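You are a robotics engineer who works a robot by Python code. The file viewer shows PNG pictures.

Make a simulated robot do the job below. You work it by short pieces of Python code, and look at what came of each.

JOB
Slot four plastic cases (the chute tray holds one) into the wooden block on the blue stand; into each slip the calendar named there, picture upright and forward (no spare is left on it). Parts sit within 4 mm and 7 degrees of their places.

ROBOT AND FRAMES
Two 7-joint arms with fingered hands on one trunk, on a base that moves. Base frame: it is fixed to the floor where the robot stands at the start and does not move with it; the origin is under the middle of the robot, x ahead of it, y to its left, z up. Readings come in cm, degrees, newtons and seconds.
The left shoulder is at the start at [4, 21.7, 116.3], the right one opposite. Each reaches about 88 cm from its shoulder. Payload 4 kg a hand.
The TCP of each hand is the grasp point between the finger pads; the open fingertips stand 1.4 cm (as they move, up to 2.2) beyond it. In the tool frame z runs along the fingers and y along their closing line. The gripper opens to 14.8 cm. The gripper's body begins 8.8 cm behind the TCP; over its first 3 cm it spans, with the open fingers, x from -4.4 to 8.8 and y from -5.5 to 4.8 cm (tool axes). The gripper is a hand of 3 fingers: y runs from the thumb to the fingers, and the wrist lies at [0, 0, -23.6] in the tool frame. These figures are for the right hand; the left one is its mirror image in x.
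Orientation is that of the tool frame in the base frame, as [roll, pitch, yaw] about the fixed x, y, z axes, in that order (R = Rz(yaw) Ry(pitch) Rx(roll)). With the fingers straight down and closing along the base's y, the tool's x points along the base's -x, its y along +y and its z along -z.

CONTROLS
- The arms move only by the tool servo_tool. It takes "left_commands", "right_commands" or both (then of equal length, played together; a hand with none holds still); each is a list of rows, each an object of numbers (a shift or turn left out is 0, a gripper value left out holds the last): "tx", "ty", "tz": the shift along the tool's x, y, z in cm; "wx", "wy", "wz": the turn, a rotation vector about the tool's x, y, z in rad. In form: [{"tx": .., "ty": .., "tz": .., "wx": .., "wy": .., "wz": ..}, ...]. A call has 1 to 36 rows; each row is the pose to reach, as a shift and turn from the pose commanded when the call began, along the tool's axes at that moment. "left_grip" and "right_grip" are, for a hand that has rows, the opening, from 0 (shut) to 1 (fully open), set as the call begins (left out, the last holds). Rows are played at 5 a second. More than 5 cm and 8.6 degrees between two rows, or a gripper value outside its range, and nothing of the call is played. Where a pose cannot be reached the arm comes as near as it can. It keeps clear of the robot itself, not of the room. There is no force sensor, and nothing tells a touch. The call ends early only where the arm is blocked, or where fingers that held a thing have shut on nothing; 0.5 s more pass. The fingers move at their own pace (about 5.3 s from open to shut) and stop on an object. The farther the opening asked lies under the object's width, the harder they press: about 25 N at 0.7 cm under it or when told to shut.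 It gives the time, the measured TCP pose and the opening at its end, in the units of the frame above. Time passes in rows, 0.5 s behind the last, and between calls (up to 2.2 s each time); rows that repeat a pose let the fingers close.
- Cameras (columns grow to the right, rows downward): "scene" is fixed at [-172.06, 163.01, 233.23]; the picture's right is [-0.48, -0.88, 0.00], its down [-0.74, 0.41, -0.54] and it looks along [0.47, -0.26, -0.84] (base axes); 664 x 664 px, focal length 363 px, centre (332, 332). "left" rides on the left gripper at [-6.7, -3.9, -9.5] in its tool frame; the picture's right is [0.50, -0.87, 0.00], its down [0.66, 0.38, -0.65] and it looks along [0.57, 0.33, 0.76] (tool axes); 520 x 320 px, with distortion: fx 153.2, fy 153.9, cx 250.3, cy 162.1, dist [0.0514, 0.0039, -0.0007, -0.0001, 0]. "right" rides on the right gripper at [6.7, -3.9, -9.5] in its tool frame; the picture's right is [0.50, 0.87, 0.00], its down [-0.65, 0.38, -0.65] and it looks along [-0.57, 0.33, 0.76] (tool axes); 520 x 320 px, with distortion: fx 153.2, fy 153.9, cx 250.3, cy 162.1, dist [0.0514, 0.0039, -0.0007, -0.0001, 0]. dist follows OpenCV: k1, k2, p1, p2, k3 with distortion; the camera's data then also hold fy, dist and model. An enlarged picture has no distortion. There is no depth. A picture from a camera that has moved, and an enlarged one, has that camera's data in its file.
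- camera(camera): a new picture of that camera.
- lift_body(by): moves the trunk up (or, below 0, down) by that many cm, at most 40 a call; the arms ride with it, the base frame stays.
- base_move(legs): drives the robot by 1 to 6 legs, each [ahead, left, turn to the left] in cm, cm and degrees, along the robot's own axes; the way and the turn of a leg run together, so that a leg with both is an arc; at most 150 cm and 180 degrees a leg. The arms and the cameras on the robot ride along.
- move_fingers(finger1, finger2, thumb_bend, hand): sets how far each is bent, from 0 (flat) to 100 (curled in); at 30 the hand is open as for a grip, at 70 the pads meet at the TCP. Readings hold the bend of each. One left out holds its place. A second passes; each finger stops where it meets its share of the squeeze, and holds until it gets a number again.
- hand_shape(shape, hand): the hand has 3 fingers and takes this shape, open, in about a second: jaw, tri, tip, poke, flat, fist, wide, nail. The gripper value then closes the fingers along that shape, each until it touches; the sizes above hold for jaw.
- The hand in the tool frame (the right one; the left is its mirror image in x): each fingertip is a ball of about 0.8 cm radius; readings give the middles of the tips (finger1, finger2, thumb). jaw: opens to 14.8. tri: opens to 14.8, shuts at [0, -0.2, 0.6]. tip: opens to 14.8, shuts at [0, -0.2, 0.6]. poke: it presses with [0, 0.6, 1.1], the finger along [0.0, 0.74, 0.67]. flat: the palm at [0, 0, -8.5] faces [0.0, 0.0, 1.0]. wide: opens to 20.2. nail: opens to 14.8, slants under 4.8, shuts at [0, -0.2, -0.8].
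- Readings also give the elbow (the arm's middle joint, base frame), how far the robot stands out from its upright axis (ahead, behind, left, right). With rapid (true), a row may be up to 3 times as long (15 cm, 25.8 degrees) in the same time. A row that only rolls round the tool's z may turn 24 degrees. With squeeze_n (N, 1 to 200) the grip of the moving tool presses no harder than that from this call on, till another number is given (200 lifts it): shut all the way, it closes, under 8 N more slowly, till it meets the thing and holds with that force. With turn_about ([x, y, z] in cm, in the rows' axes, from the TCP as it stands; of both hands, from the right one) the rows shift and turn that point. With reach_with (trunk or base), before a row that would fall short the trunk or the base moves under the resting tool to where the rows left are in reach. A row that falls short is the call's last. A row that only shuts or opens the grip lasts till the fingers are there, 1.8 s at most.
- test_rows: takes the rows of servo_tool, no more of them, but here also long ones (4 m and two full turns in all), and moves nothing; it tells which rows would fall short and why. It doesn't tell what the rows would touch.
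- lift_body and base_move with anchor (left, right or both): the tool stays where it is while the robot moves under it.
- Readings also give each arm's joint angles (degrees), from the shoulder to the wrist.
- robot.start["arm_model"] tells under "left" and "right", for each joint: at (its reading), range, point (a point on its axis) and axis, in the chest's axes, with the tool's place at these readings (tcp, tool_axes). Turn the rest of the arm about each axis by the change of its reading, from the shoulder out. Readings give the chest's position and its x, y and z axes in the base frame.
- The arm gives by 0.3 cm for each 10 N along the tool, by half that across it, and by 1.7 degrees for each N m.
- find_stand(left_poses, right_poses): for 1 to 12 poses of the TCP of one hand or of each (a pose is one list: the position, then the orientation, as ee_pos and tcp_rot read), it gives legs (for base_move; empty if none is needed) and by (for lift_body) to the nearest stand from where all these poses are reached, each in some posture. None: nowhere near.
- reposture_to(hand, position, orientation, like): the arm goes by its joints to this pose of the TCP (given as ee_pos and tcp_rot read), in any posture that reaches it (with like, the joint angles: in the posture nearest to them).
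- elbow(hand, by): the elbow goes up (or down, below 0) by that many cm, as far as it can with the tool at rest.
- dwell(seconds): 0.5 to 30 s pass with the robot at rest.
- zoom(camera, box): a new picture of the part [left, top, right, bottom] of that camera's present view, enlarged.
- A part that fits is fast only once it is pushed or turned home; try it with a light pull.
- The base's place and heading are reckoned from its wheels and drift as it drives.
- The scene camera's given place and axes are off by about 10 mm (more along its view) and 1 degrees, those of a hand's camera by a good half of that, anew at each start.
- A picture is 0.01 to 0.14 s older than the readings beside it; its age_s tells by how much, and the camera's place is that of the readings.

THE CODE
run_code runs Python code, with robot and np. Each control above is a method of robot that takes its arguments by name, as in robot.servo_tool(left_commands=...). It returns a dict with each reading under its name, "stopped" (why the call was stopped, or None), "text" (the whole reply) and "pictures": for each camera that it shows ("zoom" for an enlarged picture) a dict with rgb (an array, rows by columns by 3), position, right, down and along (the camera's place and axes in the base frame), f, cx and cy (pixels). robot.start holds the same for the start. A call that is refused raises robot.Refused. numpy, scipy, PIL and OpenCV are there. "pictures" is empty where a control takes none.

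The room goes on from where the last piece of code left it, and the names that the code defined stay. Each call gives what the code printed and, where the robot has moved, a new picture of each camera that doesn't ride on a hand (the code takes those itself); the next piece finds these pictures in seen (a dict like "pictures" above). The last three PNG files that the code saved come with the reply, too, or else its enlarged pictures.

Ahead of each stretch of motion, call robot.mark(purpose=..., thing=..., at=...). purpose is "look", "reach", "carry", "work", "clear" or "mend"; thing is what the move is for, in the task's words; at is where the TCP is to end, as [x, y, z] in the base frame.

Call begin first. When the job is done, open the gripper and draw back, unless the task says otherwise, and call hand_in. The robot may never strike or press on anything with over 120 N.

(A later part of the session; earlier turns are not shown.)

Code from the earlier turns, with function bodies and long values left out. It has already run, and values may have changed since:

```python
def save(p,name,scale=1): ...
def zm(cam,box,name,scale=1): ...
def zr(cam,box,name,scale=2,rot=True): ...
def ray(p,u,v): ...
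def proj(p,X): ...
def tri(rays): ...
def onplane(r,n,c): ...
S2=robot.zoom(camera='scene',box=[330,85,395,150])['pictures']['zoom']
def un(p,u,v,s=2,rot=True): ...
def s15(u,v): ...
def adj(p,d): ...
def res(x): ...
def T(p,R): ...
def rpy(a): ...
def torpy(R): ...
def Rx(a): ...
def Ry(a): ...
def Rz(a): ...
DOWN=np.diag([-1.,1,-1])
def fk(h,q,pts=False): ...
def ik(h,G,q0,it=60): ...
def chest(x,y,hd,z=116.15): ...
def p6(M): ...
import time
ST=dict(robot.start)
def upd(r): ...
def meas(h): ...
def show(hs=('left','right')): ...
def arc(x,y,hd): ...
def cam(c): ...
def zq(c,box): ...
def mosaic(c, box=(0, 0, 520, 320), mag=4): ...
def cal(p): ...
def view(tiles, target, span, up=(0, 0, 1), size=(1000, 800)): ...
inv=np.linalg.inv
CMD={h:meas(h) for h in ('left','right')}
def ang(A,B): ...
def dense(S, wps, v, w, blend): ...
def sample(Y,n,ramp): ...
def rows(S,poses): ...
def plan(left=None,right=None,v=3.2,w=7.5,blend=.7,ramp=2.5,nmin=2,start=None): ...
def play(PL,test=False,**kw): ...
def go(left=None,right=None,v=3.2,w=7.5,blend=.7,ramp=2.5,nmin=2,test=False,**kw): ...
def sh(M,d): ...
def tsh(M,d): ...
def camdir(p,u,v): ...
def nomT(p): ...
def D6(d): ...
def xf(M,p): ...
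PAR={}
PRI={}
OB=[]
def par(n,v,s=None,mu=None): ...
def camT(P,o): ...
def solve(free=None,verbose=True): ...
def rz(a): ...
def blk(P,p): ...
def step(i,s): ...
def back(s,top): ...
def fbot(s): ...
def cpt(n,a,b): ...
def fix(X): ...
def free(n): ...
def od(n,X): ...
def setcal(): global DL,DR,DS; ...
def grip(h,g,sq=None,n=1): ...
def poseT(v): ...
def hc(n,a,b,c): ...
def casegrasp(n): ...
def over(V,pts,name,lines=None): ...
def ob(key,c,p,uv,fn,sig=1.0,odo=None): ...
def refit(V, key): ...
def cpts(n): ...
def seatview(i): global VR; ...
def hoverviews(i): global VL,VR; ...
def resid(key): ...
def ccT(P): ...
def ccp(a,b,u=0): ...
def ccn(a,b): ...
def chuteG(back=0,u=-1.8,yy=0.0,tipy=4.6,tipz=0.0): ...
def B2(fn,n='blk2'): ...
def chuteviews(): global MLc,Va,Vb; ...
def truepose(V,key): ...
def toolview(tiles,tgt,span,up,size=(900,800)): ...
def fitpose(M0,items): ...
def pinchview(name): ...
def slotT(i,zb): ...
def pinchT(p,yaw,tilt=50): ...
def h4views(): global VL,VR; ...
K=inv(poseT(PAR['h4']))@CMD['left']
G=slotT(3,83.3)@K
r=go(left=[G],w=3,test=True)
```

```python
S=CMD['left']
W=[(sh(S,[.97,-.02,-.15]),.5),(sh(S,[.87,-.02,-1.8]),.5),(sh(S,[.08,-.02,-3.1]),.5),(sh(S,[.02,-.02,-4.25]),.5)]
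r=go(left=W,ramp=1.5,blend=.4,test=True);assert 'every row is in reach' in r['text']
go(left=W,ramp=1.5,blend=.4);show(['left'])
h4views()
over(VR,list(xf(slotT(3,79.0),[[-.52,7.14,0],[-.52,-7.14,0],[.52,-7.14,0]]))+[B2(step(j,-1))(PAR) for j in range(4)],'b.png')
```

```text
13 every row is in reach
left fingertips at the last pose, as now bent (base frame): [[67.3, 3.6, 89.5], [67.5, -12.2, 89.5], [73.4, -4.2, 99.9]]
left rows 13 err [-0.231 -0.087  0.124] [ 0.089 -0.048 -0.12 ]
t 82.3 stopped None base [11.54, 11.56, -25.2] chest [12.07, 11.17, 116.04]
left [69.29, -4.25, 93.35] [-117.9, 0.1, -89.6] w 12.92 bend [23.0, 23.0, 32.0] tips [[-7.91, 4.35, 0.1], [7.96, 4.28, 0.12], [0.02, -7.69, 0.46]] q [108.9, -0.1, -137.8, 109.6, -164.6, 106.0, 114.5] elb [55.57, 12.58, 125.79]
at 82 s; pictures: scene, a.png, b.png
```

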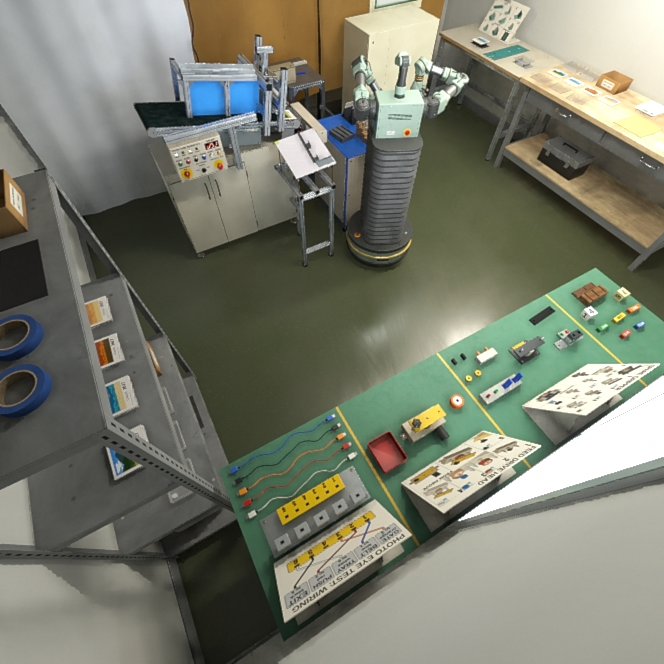

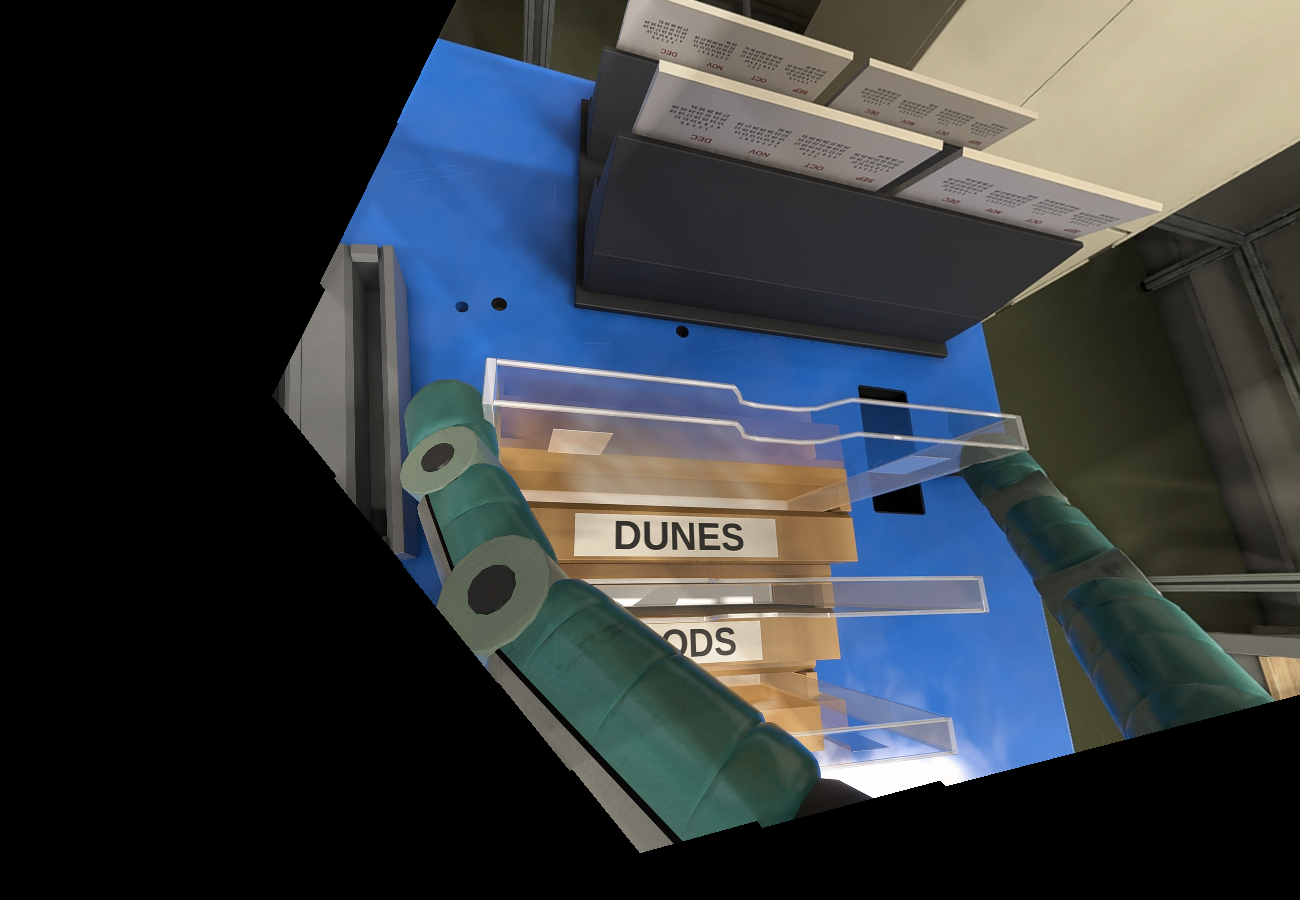

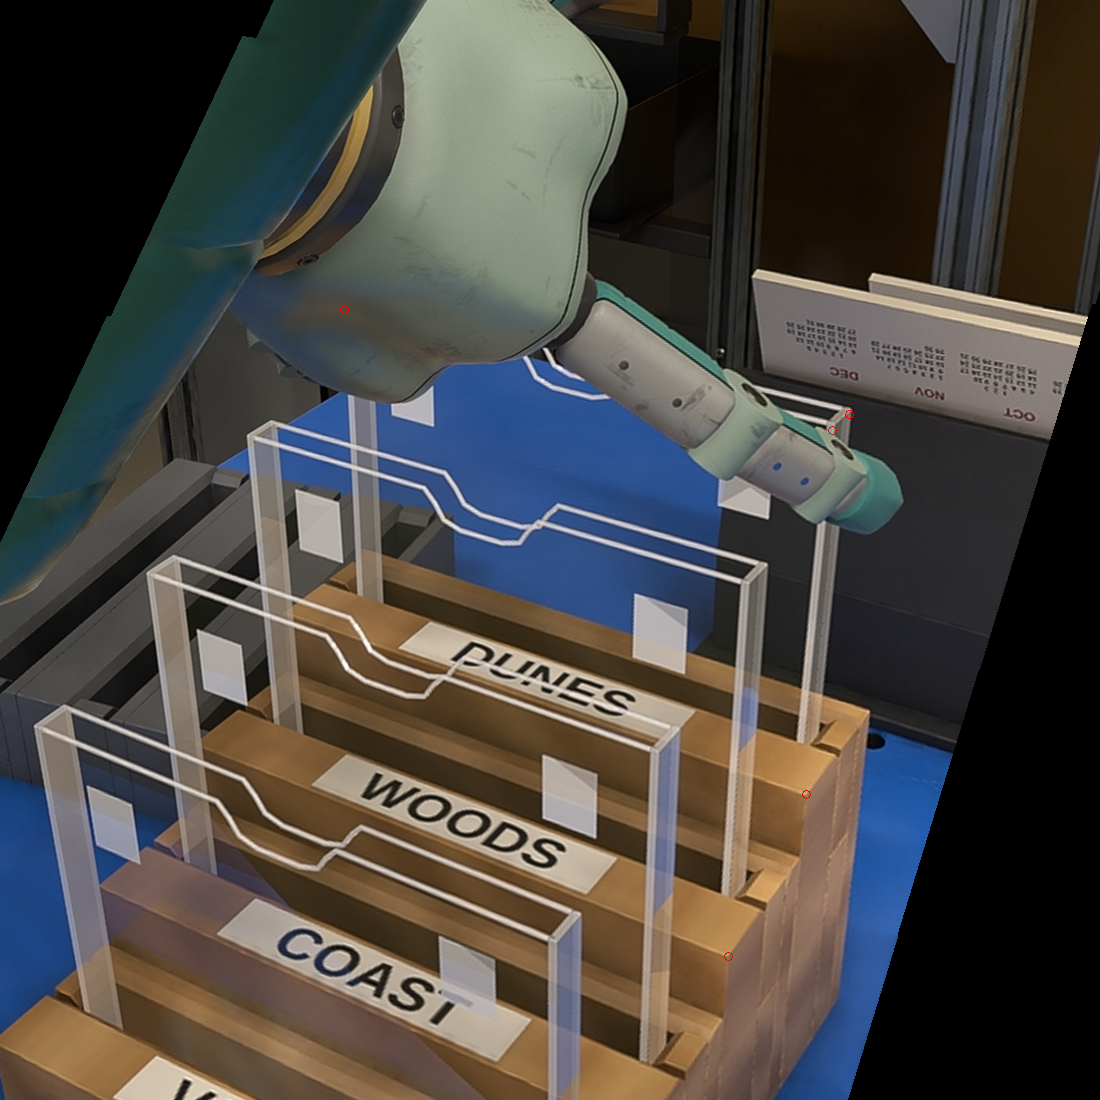

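```python
par('k4R',[94.4,-30,83.8])
for uv,fn in [((658,70),free('k1L')),((942,150),free('k1R')),((963,157),free('k2L')),((1162,212),free('k2R')),((852,59),free('k3R')),((870,65),free('k4L')),((1037,119),free('k4R')),((1082,248),free('panR')),((616,137),free('panL')),((858,561),B2(step(3,-1))),((839,658),B2(step(2,-1))),((985,576),hc('t2',1,-1,0)),((989,611),hc('t2',-1,-1,0))]: ob('L16','left',VL,uv,fn,1.1)
ob('S','scene',S2,(461,102),free('k4R'),1.5)
solve(['k1L','k1R','k2L','k2R','k3L','k3R','k4L','k4R','panL','panR','n_L16']);resid('L16')
def obsT(p,az,tilt):
    return T(p,Rz(az)@Ry(-tilt)@Rz(-150)@DOWN)
B1=T([11.54,11.56,0],Rz(-25.2));Bn=T([12.5,-5,0],Rz(35))
Obs=obsT([58,27,100],-84,25);G=B1@inv(Bn)@Obs;print(G[:3,3],G[:3,2],xf(Obs,[-6.7,-3.9,-9.5]),Obs[:3,:3]@[.57,.33,.76])
S=CMD['left'];PL=plan(left=[(sh(S,[-1,0,6.5]),2),G])
for M in PL['left'][::2]: print(xf(M,[[-8.6,5,-.4],[8.6,5,-.4],[0,-7.7,.5],[0,0,-23.6]]).round(1).tolist())
r=play(PL,test=True)
C=chest(13,-4.7,35);q=np.array(ST['right_joint angles']);st={'right':Bn@inv(B1)@CMD['right']}
for nm,Gk in [('k1',T([83.5,-8.6,86.5],Ry(-20)@Rz(90)@DOWN)),('mid',T([72,-6,104],Rz(180)@DOWN)),('valley',T([55,-4.2,97],Rz(270)@DOWN)),('valleyin',T([55,-4.2,87],Rz(270)@DOWN)),('dunes',T([67.5,-4.2,103],Rz(270)@DOWN)),('dunesin',T([67.5,-4.2,93],Rz(270)@DOWN)),('mid',T([78,-12,104],Rz(180)@DOWN)),('k3',T([95,-8.5,82.3],Ry(-20)@Rz(90)@DOWN)),('k4',T([95.2,-23,82.3],Ry(-20)@Rz(90)@DOWN))]:
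    for M in plan(right=[Gk],start=st)['right']: q,e=ik('right',inv(C)@M,q)
    st['right']=Gk;print(nm,q.round(),round(e,2),xf(C,fk('right',q,True)[1][3]))
```

```text
rms 0.8836111493079398 [('L11', [872, 516], np.float64(3.6)), ('R1', [381, 107], np.float64(3.3)), ('R14', [351, 121], np.float64(2.8)), ('R0', [363.0, 121.0], np.float64(2.4)), ('R10', [896, 240], np.float64(2.3))]
k1L [82.689 -1.812 87.808] ('+-', [0.08, 0.03, 0.05])
k1R [ 82.757 -15.408  87.844] ('+-', [0.08, 0.05, 0.06])
k2L [ 82.774 -16.628  87.818] ('+-', [0.08, 0.05, 0.06])
k2R [ 82.996 -30.163  87.827] ('+-', [0.24, 0.33, 0.18])
k3L [93.96  -1.658 83.758] ('+-', [0.17, 0.07, 0.09])
k3R [ 94.18  -15.311  83.757] ('+-', [0.16, 0.06, 0.09])
k4L [ 94.041 -16.441  83.835] ('+-', [0.16, 0.06, 0.09])
k4R [ 94.191 -29.968  83.826] ('+-', [0.75, 0.68, 0.42])
panL [83.735 -1.049 83.782] ('+-', [0.08, 0.04, 0.06])
panR [ 84.13  -30.897  83.741] ('+-', [0.08, 0.07, 0.07])
n_L16 [-0.047 -0.05  -0.074  0.038  0.089  0.117] 
L16 [0.2, 0.2, 0.4, 0.4, 0.3, 0.6, 0.2, 1.0, 1.8, 0.5, 0.7, 1.5, 0.9]
[ 61.921 -12.02  100.   ] [-0.343 -0.247 -0.906] [ 56.873  37.983 105.334] [ 0.095 -0.913 -0.41 ]
[[66.7, 4.4, 89.4], [66.8, -12.8, 89.4], [73.5, -4.1, 100.2], [48.6, -4.4, 104.7]]
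[[66.2, 4.4, 92.2], [66.4, -12.8, 92.2], [73.1, -4.1, 103.0], [48.2, -4.4, 107.5]]
[[65.5, 4.2, 95.3], [65.3, -13.0, 95.3], [72.7, -4.5, 105.7], [48.1, -4.2, 111.4]]
[[64.5, 3.2, 96.1], [62.8, -13.9, 96.6], [72.8, -6.0, 105.1], [50.0, -3.6, 115.7]]
[[63.4, 2.1, 96.7], [60.4, -14.8, 97.9], [72.7, -7.9, 103.8], [53.1, -3.2, 119.1]]
[[62.6, 1.0, 97.2], [58.3, -15.5, 99.5], [72.2, -9.8, 102.3], [57.1, -3.2, 121.5]]
[[61.8, -0.1, 97.7], [56.6, -16.1, 101.2], [71.3, -11.8, 100.8], [61.5, -3.8, 122.7]]
[[61.2, -1.3, 98.0], [55.4, -16.7, 103.0], [70.0, -13.8, 99.2], [66.1, -4.8, 122.5]]
[[60.7, -2.2, 98.3], [54.8, -17.1, 104.4], [68.7, -15.3, 98.1], [69.6, -6.0, 121.6]]
18 every row is in reach
left fingertips at the last pose, as now bent (base frame): [[60.6, -3.4, 98.1], [55.2, -17.1, 103.8], [68.3, -15.6, 98.1]]
k1 [  83.   60.  -93.   93. -139.   88.   47.] 0.01 [ 62.72  -33.025 113.369]
mid [ 114.   56. -105.   98. -114.  115.  -53.] 0.0 [ 62.11  -31.994 124.854]
valley [ 110.   55. -105.  135. -112.  100.  -98.] 0.0 [ 62.789 -30.88  123.486]
valleyin [  97.   54. -112.  134. -125.   90.  -91.] 0.01 [ 63.842 -29.684 117.875]
dunes [ 119.   55. -111.  107. -108.  107. -130.] 0.01 [ 61.784 -31.561 126.529]
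dunesin [ 106.   56. -112.  110. -113.   95. -122.] 0.0 [ 63.006 -31.334 121.528]
mid [ 117.   60. -110.   86. -116.  116.  -70.] 0.0 [ 61.31  -34.224 124.672]
k3 [  78.   45.  -92.   50. -125.   74.   25.] 0.01 [ 64.46  -23.925 110.593]
k4 [  76.   60.  -90.   55. -119.   69.   15.] 0.0 [ 62.205 -33.694 111.13 ]
at 82 s; pictures: scene
```

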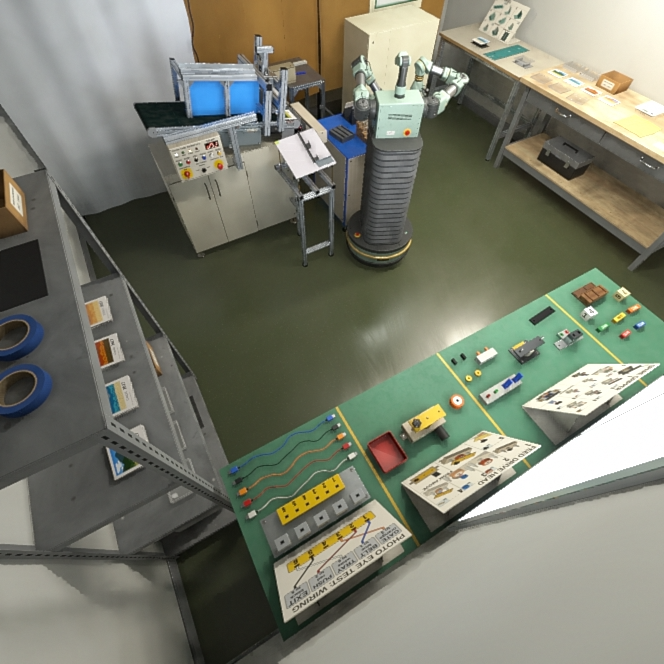

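```python
robot.mark(purpose='clear',thing='fourth plastic case',at=G[:3,3].tolist())
r=upd(robot.move_fingers(finger1=15,finger2=15,hand='left'));show(['left'])
assert min(abs(np.array(ST['left_fingertips'])[:2,0]))>8.3
play(PL);show()
MR=mosaic('right',(275,130,380,300),6)
VR=view(MR,[62,-4,84],30,size=(1100,1000))
over(VR,list(xf(slotT(3,79.0),[[-.52,7.14,0],[-.52,-7.14,0],[.52,-7.14,0]]))+[B2(step(j,-1))(PAR) for j in range(4)],'b.png')
```

```text
t 83.7 stopped None base [11.54, 11.56, -25.2] chest [12.05, 11.16, 116.04]
left [69.27, -4.27, 93.34] [-118.0, -0.1, -89.5] w 13.8 bend [15.0, 15.0, 25.0] tips [[-8.6, 4.92, -0.32], [8.54, 4.91, -0.29], [0.04, -7.65, 0.43]] q [108.9, -0.1, -137.8, 109.6, -164.6, 106.0, 114.5] elb [55.57, 12.58, 125.79]
left rows 18 err [ 0.089 -0.1    0.11 ] [-0.027  0.287  0.   ]
t 88.0 stopped None base [11.54, 11.56, -25.2] chest [12.09, 11.13, 116.16]
left [62.01, -12.12, 100.11] [166.6, -21.6, -111.6] w 12.81 bend [15.0, 15.0, 35.0] tips [[-8.6, 4.92, -0.32], [8.54, 5.03, -0.26], [-0.04, -6.53, 0.4]] q [100.5, 14.7, -100.1, 65.5, -82.5, 94.8, 19.2] elb [59.44, 20.09, 122.18]
right [38.73, -24.87, 101.61] [179.9, -0.1, 154.9] w 14.8 bend [30.0, 30.0, 30.0] tips [[7.05, 4.12, 0.58], [-7.11, 4.05, 0.53], [-0.04, -8.19, 0.54]] q [91.9, 47.8, -73.2, 123.7, -126.8, 131.6, 119.3] elb [19.51, -43.75, 117.93]
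at 88 s; pictures: scene, b.png
```

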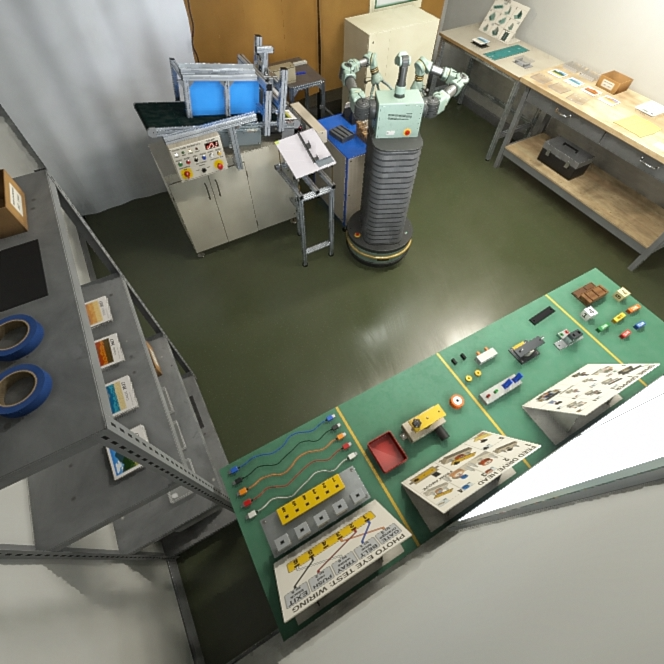

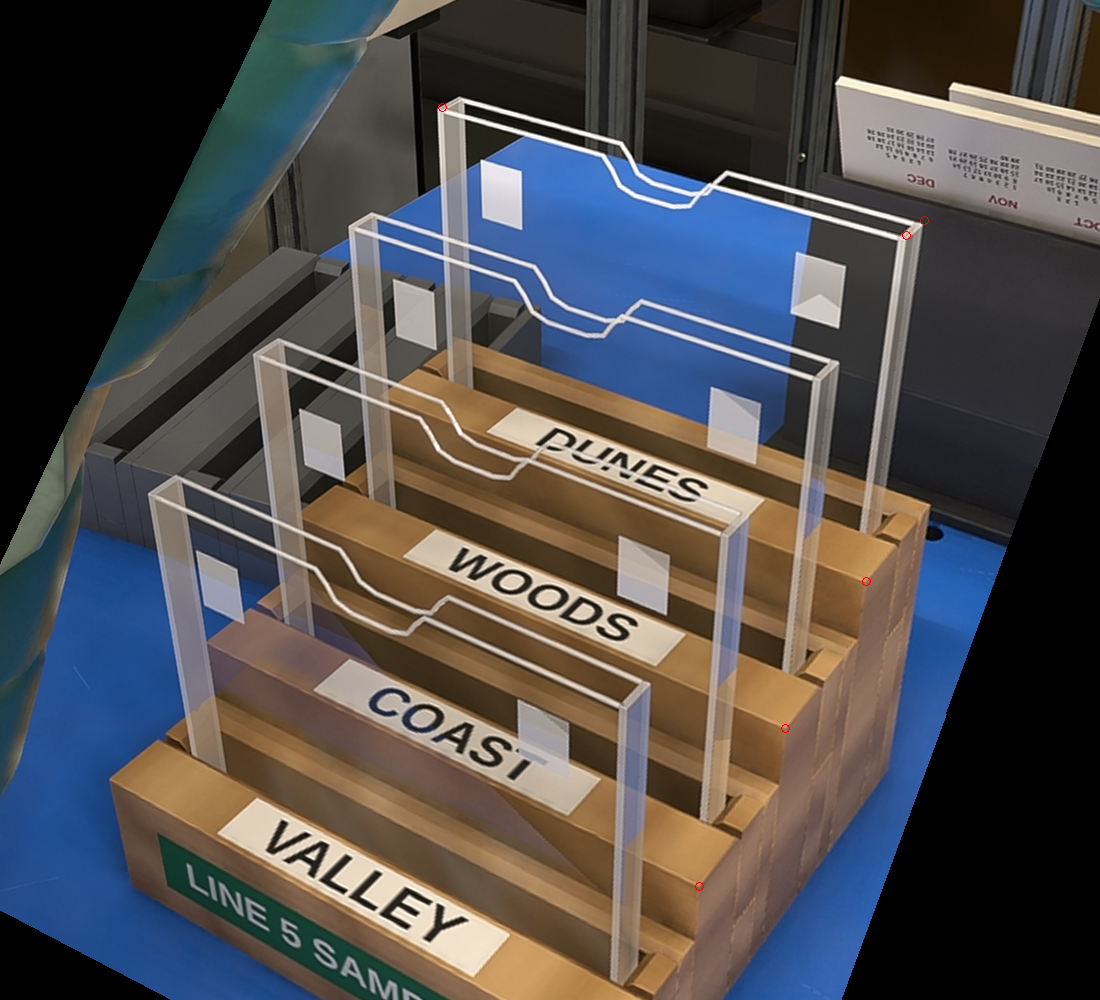

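```python
par('t3',[67.35,-4.15,91.3,0,0,.6])
for uv,fn in [((148,494),hc('t0',-1,1,0)),((178,476),hc('t0',1,1,0)),((625,710),hc('t0',-1,-1,0)),((651,684),hc('t0',1,-1,0)),((254,353),hc('t1',-1,1,0)),((280,338),hc('t1',1,1,0)),((727,536),hc('t1',-1,-1,0)),((349,226),hc('t2',-1,1,0)),((373,212),hc('t2',1,1,0)),((819,381),hc('t2',-1,-1,0)),((839,363),hc('t2',1,-1,0)),((439,108),hc('t3',-1,1,0)),((461,97),hc('t3',1,1,0)),((905,239),hc('t3',-1,-1,0)),((924,223),hc('t3',1,-1,0)),((109,778),B2(step(0,1))),((699,885),B2(step(1,-1))),((785,727),B2(step(2,-1))),((866,581),B2(step(3,-1))),((930,506),B2(back(-1,1))),((834,85),free('k1L')),((949,88),free('k3L'))]: ob('R17','right',VR,uv,fn,1.2)
VR17=VR
M0={h:meas(h) for h in CMD};b0=ST['robot x, y, heading']
robot.mark(purpose='reach',thing='first calendar in the black rack',at=[83.5,-8.6,86.5])
r=upd(robot.base_move(legs=[arc(13.0,-5,35)])); show()
CMD={h:meas(h) for h in CMD}
save(cam('left'),'l.png',2);save(cam('right'),'r.png',2)
ML=mosaic('left',(200,90,300,230),7)
VL=view(ML,[61,-4,84],30,size=(1000,1000));save(VL,'a.png')
```

```text
t 91.1 stopped None base [13.13, -5.33, 35.0] chest [13.66, -4.97, 116.11]
left [58.68, 26.32, 100.08] [166.7, -21.5, -51.7] w 12.81 bend [15.0, 15.0, 35.0] tips [[-8.6, 4.92, -0.32], [8.54, 5.03, -0.26], [-0.04, -6.53, 0.4]] q [100.5, 14.7, -100.0, 65.6, -82.5, 94.7, 19.4] elb [29.7, 40.36, 122.42]
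right [58.06, -0.09, 101.65] [179.9, 0.0, -145.2] w 14.8 bend [30.0, 30.0, 30.0] tips [[7.05, 4.12, 0.58], [-7.11, 4.05, 0.53], [-0.04, -8.19, 0.54]] q [91.9, 47.8, -73.2, 123.6, -126.8, 131.7, 119.3] elb [65.06, -26.24, 118.08]
at 91 s; pictures: scene, l.png, r.png, a.png
```

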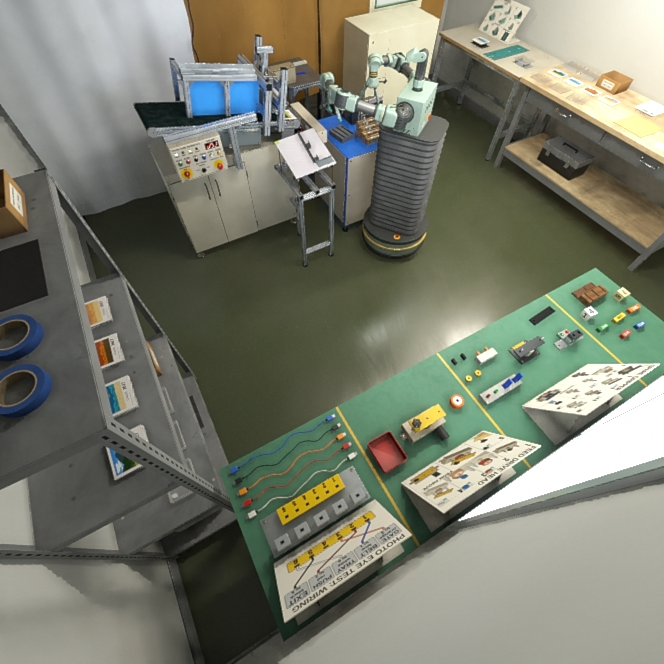

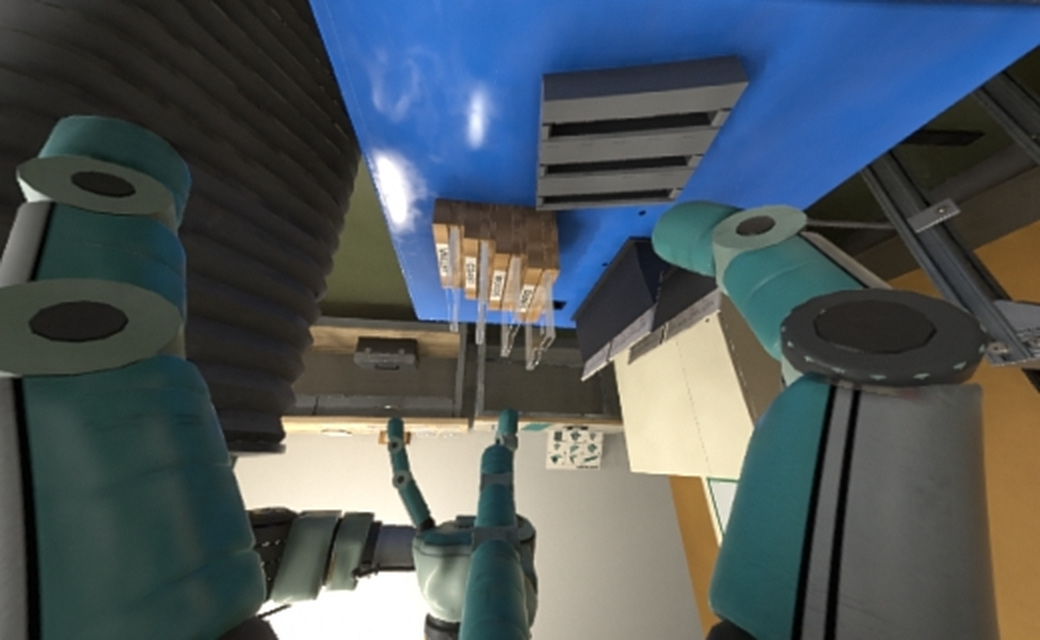

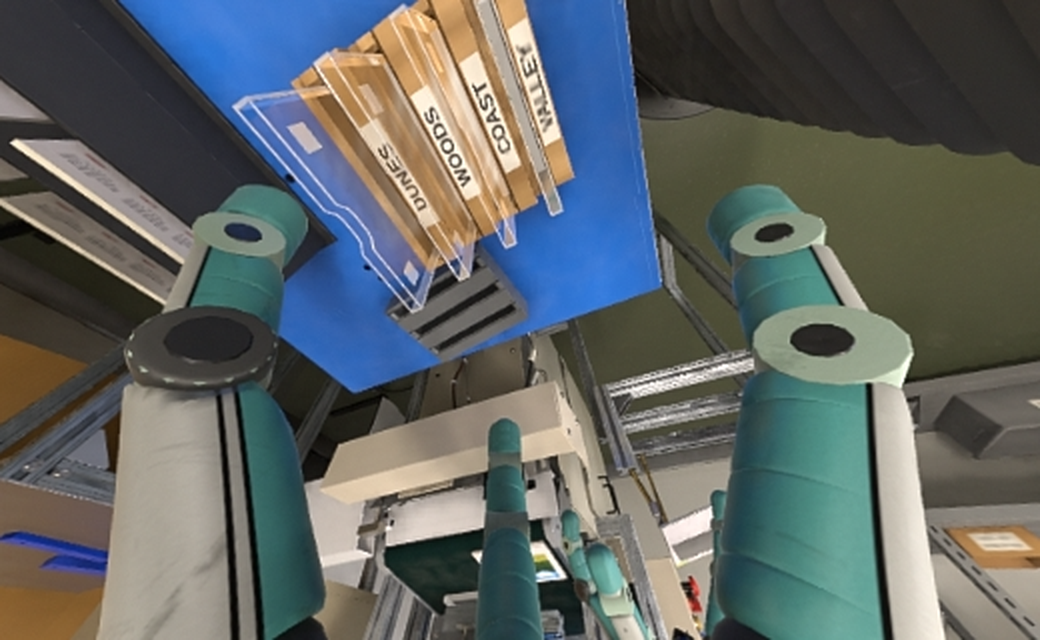

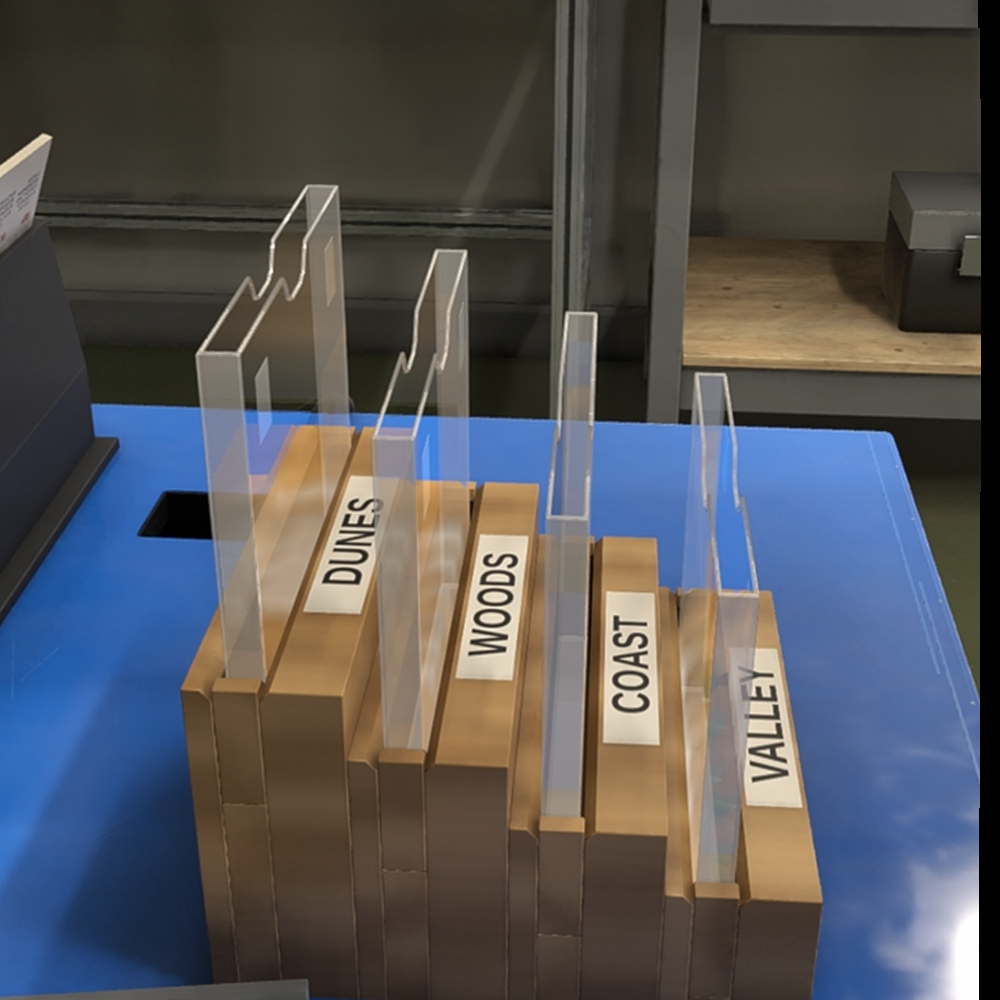

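```python
par('odo2',[0,0,0],[2,2,1])
LOBS=[((196,353),hc('t3',1,1,0)),((240,355),hc('t3',-1,1,0)),((306,184),hc('t3',1,-1,0)),((339,185),hc('t3',-1,-1,0)),((372,436),hc('t2',1,1,0)),((416,438),hc('t2',-1,1,0)),((435,249),hc('t2',1,-1,0)),((468,250),hc('t2',-1,-1,0)),((546,518),hc('t1',1,1,0)),((589,520),hc('t1',-1,1,0)),((565,312),hc('t1',1,-1,0)),((598,313),hc('t1',-1,-1,0)),((718,595),hc('t0',1,1,0)),((759,596),hc('t0',-1,1,0)),((694,373),hc('t0',1,-1,0)),((726,373),hc('t0',-1,-1,0)),((181,689),B2(back(1,1))),((342,696),B2(step(3,1))),((508,768),B2(step(2,1))),((668,836),B2(step(1,1))),((823,903),B2(step(0,1))),((538,484),B2(step(2,-1))),((656,538),B2(step(1,-1))),((771,591),B2(step(0,-1)))]
for uv,fn in LOBS: ob('L18','left',VL,uv,fn,1.0,'odo2')
ob('L18','left',VL,(52,138),free('k2R'),1,'odo2')
VL18=VL
MR=mosaic('right',(0,0,330,200),5)
VR=view(MR,[62,-4,88],24,up=(1,0,0),size=(1100,1000));save(VR,'b.png')
Vk=view(MR,[86,-10,86],30,size=(1100,600));save(Vk,'c.png')
MLk=mosaic('left',(280,110,380,200),7);Vk2=view(MLk,[87,-10,82],32,size=(1000,800));save(Vk2,'a.png')
```

```text
at 91 s; pictures: b.png, c.png, a.png
```

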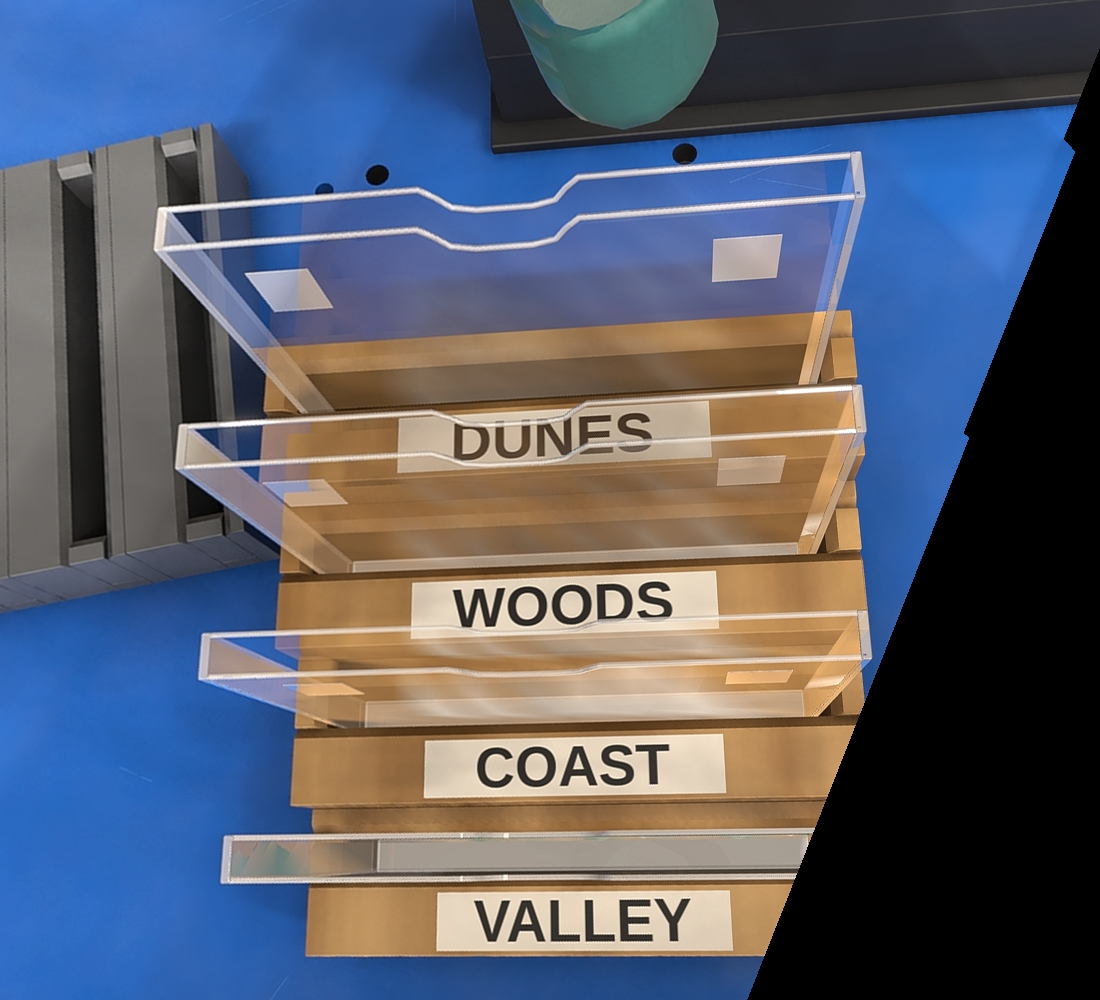

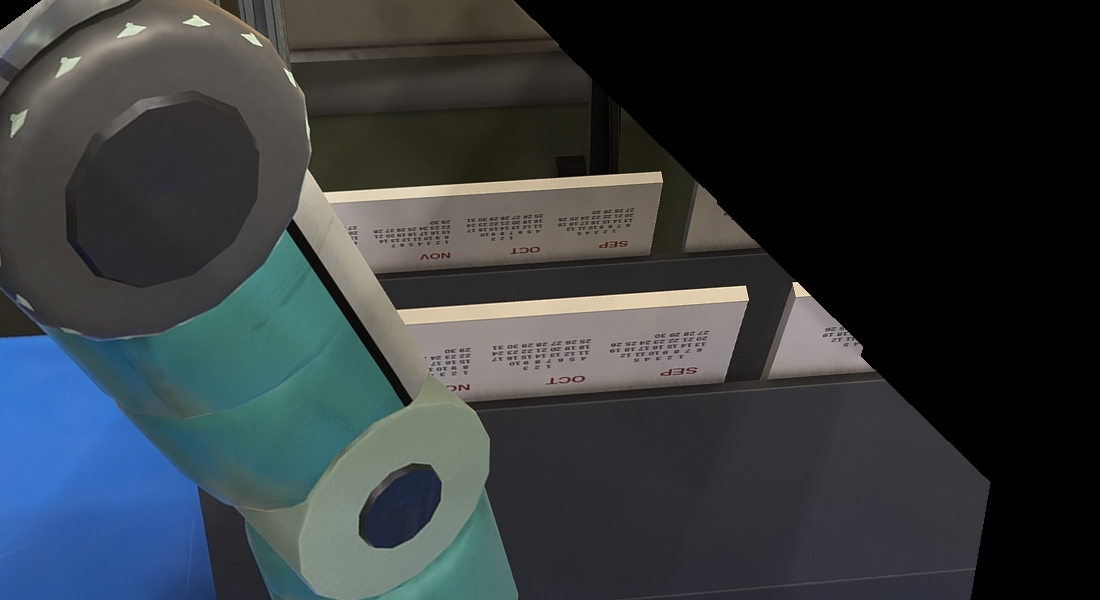

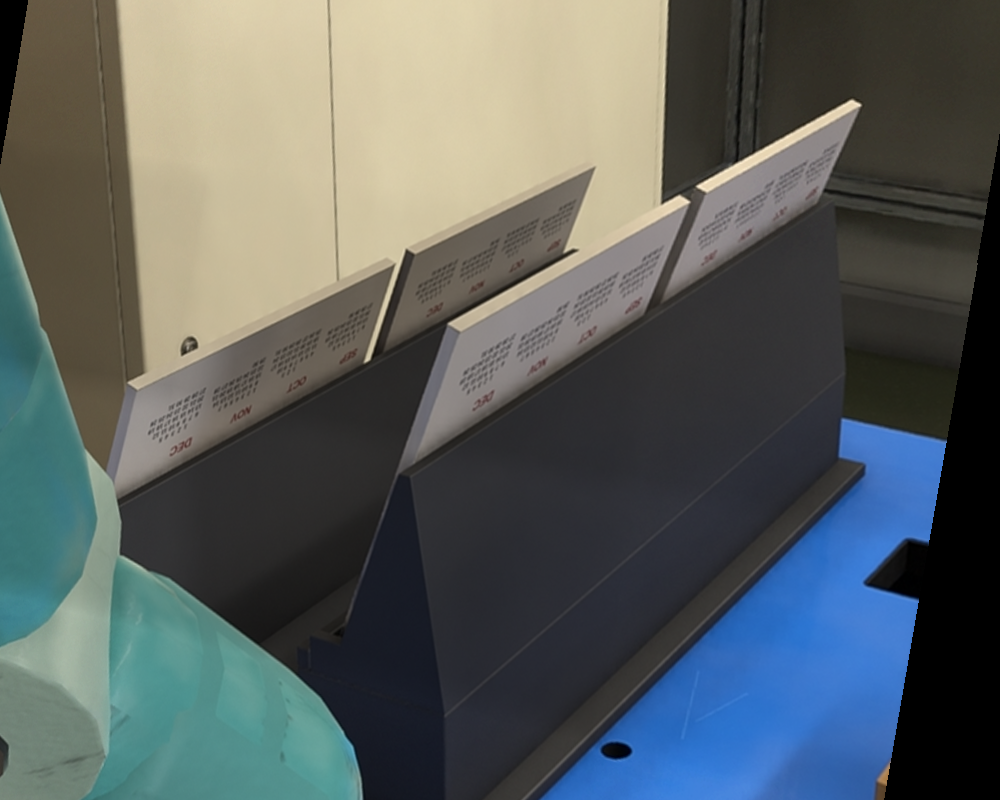

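```python
for uv,fn in [((158,207),hc('t3',1,1,0)),((154,251),hc('t3',-1,1,0)),((860,151),hc('t3',1,-1,0)),((865,198),hc('t3',-1,-1,0)),((178,424),hc('t2',1,1,0)),((175,470),hc('t2',-1,1,0)),((862,385),hc('t2',1,-1,0)),((866,433),hc('t2',-1,-1,0)),((201,633),hc('t1',1,1,0)),((198,680),hc('t1',-1,1,0)),((868,611),hc('t1',1,-1,0)),((872,659),hc('t1',-1,-1,0)),((223,836),hc('t0',1,1,0)),((220,884),hc('t0',-1,1,0)),((850,310),B2(back(-1,1))),((305,956),B2(step(0,1))),((290,806),B2(step(1,1))),((865,452),B2(step(3,-1)))]: ob('R18','right',VR,uv,fn,1.2,'odo2')
for uv,n in [((748,300),'k1R'),((795,297),'k2L'),((662,183),'k3R')]: ob('R18','right',Vk,uv,free(n),1.3,'odo2')
for uv,n in [((458,333),'k1L'),((690,201),'k1R'),((706,194),'k2L'),((861,105),'k2R'),((136,389),'k3L'),((394,264),'k3R'),((413,255),'k4L'),((596,168),'k4R')]: ob('L18','left',Vk2,uv,free(n),1.2,'odo2')
from scipy.sparse import lil_matrix
def solve(free=None,verbose=False):
    keys=list(PAR) if free is None else free
    class Spy(dict):
        def __getitem__(s,k): s.used.add(k);return dict.__getitem__(s,k)
    off={};i=0
    for k in keys: off[k]=(i,i+len(PAR[k]));i+=len(PAR[k])
    N=i
    def one(P,o,M=None):
        M=camT(P,o) if M is None else M;d=(o['fn'](P)-M[:3,3])@M[:3,:3];return o['E']@d/np.linalg.norm(d)
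    for o in OB:
        if 'dep' not in o:
            b=o['fn'](PAR);o['dep']={k for k in PAR if not k.startswith('n_') and np.abs(o['fn'](dict(PAR,**{k:PAR[k]+.01*np.arange(1,len(PAR[k])+1)}))-b).max()>1e-9}|{o['c'],'n_'+o['key'],o['odo']}
    for it in range(6):
        Ms={}
        for o in OB:
            if o['key'] not in Ms: Ms[o['key']]=camT(PAR,o)
        r0=np.array([one(PAR,o,Ms[o['key']]) for o in OB]);J=np.zeros((len(OB),2,N))
        for k in keys:
            ids=[j for j,o in enumerate(OB) if k in o['dep']]
            for c in range(len(PAR[k])):
                v=PAR[k].copy();v[c]+=1e-4;P=dict(PAR);P[k]=v;cache={}
                for j in ids:
                    o=OB[j]
                    if o['key'] not in cache: cache[o['key']]=camT(P,o)
                    J[j,:,off[k][0]+c]=(one(P,o,cache[o['key']])-r0[j])/1e-4
        w=(1+(np.linalg.norm(r0,axis=1)/2)**2)**-.25
        Jw=(J*w[:,None,None]).reshape(-1,N);H=Jw.T@Jw+1e-6*np.eye(N);g=Jw.T@(r0*w[:,None]).ravel()
        for k in keys:
            if k in PRI:
                a,b=off[k];s=np.broadcast_to(PRI[k][1],b-a);H[range(a,b),range(a,b)]+=1/s**2;g[a:b]+=(PAR[k]-PRI[k][0])/s**2
        dx=-np.linalg.solve(H,g)
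        for k in keys: PAR[k]=PAR[k]+dx[off[k][0]:off[k][1]]
        if np.abs(dx).max()<2e-3:break
    global SD;sd=np.sqrt(np.diag(np.linalg.inv(H)));SD={k:sd[off[k][0]:off[k][1]] for k in keys};setcal()
t_=time.time();solve();print(time.time()-t_)
for k in ['R17','L18','R18']:resid(k)
for k in ['left','right','odo2','n_L18','n_R18','blk2','cd','t0','t1','t2','t3','k1L','k1R','k2L','k2R','k3L','k3R','k4L','k4R']: print(k,PAR[k],SD[k].round(2))
def ODO(): q=PAR['odo2'];return T([q[0],q[1],0],Rz(q[2]))
def refit(V,key):
    M=ODO()@nomT(V)@D6(PAR[V['cam']])
    if 'n_'+key in PAR: M=M@D6(PAR['n_'+key])
    c=V['calsrc'];A=np.stack([c['right'],c['down'],c['along']],1);Q=M[:3,:3]@A.T
    W=dict(V);W['position']=M[:3,3]
    for k in ('right','down','along'):W[k]=Q@V[k]
    W['calsrc']=dict(c,position=M[:3,3],right=M[:3,0],down=M[:3,1],along=M[:3,2]);return W
W=refit(Vk2,'L18');y=PAR['k1L'][1]
a,b,c=[onplane(ray(W,*uv),[0,1,0],y) for uv in [(447,323),(458,333),(346,622)]];print(a,b,c,np.linalg.norm(a-b),np.degrees(np.arctan2(c[0]-a[0],a[2]-c[2])))
print([onplane(ray(W,*uv),[0,1,0],-1.05) for uv in [(311,637),(340,647),(398,474),(411,477)]])
```

```text
1.0193443298339844
R17 [0.8, 1.3, 1.0, 1.1, 0.8, 0.3, 0.9, 0.2, 0.5, 0.6, 1.0, 0.9, 0.6, 0.6, 1.2, 1.1, 1.0, 0.8, 0.2, 0.7, 1.0, 0.5]
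L18 [0.1, 0.6, 0.6, 0.1, 0.7, 0.4, 0.5, 0.5, 0.3, 1.2, 0.2, 1.1, 0.7, 1.3, 0.6, 0.4, 0.8, 0.1, 0.8, 0.5, 0.3, 0.3, 0.2, 0.3, 0.4, 0.1, 0.3, 0.7, 0.2, 0.5, 0.5, 0.1, 0.3]
R18 [0.1, 0.3, 0.7, 0.9, 0.6, 0.3, 0.6, 0.5, 0.7, 0.1, 1.3, 0.7, 0.6, 0.1, 0.5, 0.2, 0.4, 1.8, 0.2, 0.5, 0.7]
left [ 0.063 -0.211  0.75  -0.168  0.135 -0.521] [0.05 0.05 0.05 0.09 0.09 0.08]
right [-0.142 -0.502  0.257  0.516  0.026  0.133] [0.09 0.07 0.11 0.07 0.08 0.08]
odo2 [ 0.077 -0.267 -0.18 ] [0.11 0.16 0.12]
n_L18 [ 0.007 -0.075 -0.018 -0.077 -0.022  0.064] [0.08 0.06 0.08 0.09 0.11 0.09]
n_R18 [-0.019  0.001 -0.069  0.042 -0.009 -0.06 ] [0.08 0.07 0.06 0.11 0.09 0.1 ]
blk2 [51.934 -4.343 72.066  0.487] [0.06 0.06 0.02 0.11]
cd [14.344  1.029] [0.03 0.01]
t0 [54.681 -4.226 85.273 -0.009  0.798  0.44 ] [0.06 0.06 0.04 0.1  1.12 0.13]
t1 [58.959 -4.187 87.287  0.037  0.266  0.49 ] [0.06 0.06 0.04 0.1  1.12 0.12]
t2 [63.131 -4.159 89.31   0.089 -1.073  0.609] [0.06 0.05 0.04 0.09 0.95 0.13]
t3 [67.215 -4.202 91.312 -0.045 -0.719  0.44 ] [0.06 0.05 0.04 0.11 1.15 0.14]
k1L [82.654 -1.826 87.802] [0.07 0.06 0.05]
k1R [ 82.758 -15.453  87.837] [0.08 0.07 0.05]
k2L [ 82.796 -16.665  87.788] [0.08 0.07 0.05]
k2R [ 82.927 -30.19   87.813] [0.13 0.22 0.09]
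k3L [93.845 -1.715 83.854] [0.09 0.07 0.06]
k3R [ 94.055 -15.341  83.782] [0.1  0.08 0.07]
k4L [ 94.024 -16.481  83.822] [0.11 0.09 0.07]
k4R [ 94.069 -29.97   83.802] [0.2  0.27 0.12]
[82.991 -1.826 88.009] [82.656 -1.826 87.8  ] [86.562 -1.826 78.184] 0.39455485456186 19.976784795204377
[array([87.243, -1.05 , 77.866]), array([86.222, -1.05 , 77.849]), array([84.089, -1.05 , 83.765]), array([83.672, -1.05 , 83.779])]
at 91 s; pictures: none, as the robot has not moved
```

```python
def calT(n):
    a,b=PAR[n+'L'],PAR[n+'R'];d=a-b;yaw=np.degrees(np.arctan2(-d[0],d[1]))
    R=Rz(yaw)@Ry(-20);return T((a+b)/2+R@[.2,0,0],R)    # x out of the picture, y along the width, z up
def calgrasp(n,depth=1.4):
    return inv(ODO())@tsh(calT(n)@T([0,0,0],Rz(90)@DOWN),[0,.24,depth-.55])
G=calgrasp('k1');Pre=tsh(G,[0,0,-5.5]);print(G[:3,3])
r=go(right=[Pre],v=2.2,test=True);assert 'every row is in reach' in r['text']
go(right=[Pre],v=2.2,right_grip=.27);show(['right'])
def rview(name,span=30,tgt=(1.5,-1.5,4),size=(1200,900),box=(100,0,420,240)):
    global MR
    MR=mosaic('right',box,4);V=toolview(MR,tgt,span,[0,1,0],size);save(V,name);return V
VR=rview('a.png',36)
save(cam('right'),'r.png',2)
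```

```text
[82.908 -8.11  87.007]
15 every row is in reach
right fingertips at the last pose, as now bent (base frame): [[77.4, -15.3, 90.4], [77.2, -1.1, 90.4], [88.8, -8.1, 94.6]]
right rows 15 err [-0.077 -0.009  0.274] [-0.199 -0.102  0.081]
t 95.4 stopped None base [13.13, -5.33, 35.0] chest [13.74, -5.12, 116.22]
right [80.95, -8.14, 92.45] [-159.9, -0.2, -89.3] w 4.01 bend [59.0, 59.0, 59.0] tips [[2.47, 1.39, 0.63], [-2.39, 1.36, 0.67], [0.0, -2.72, 0.62]] q [90.9, 61.5, -93.7, 102.9, -140.5, 98.9, 47.1] elb [62.63, -34.27, 116.41]
at 95 s; pictures: scene, a.png, r.png
```

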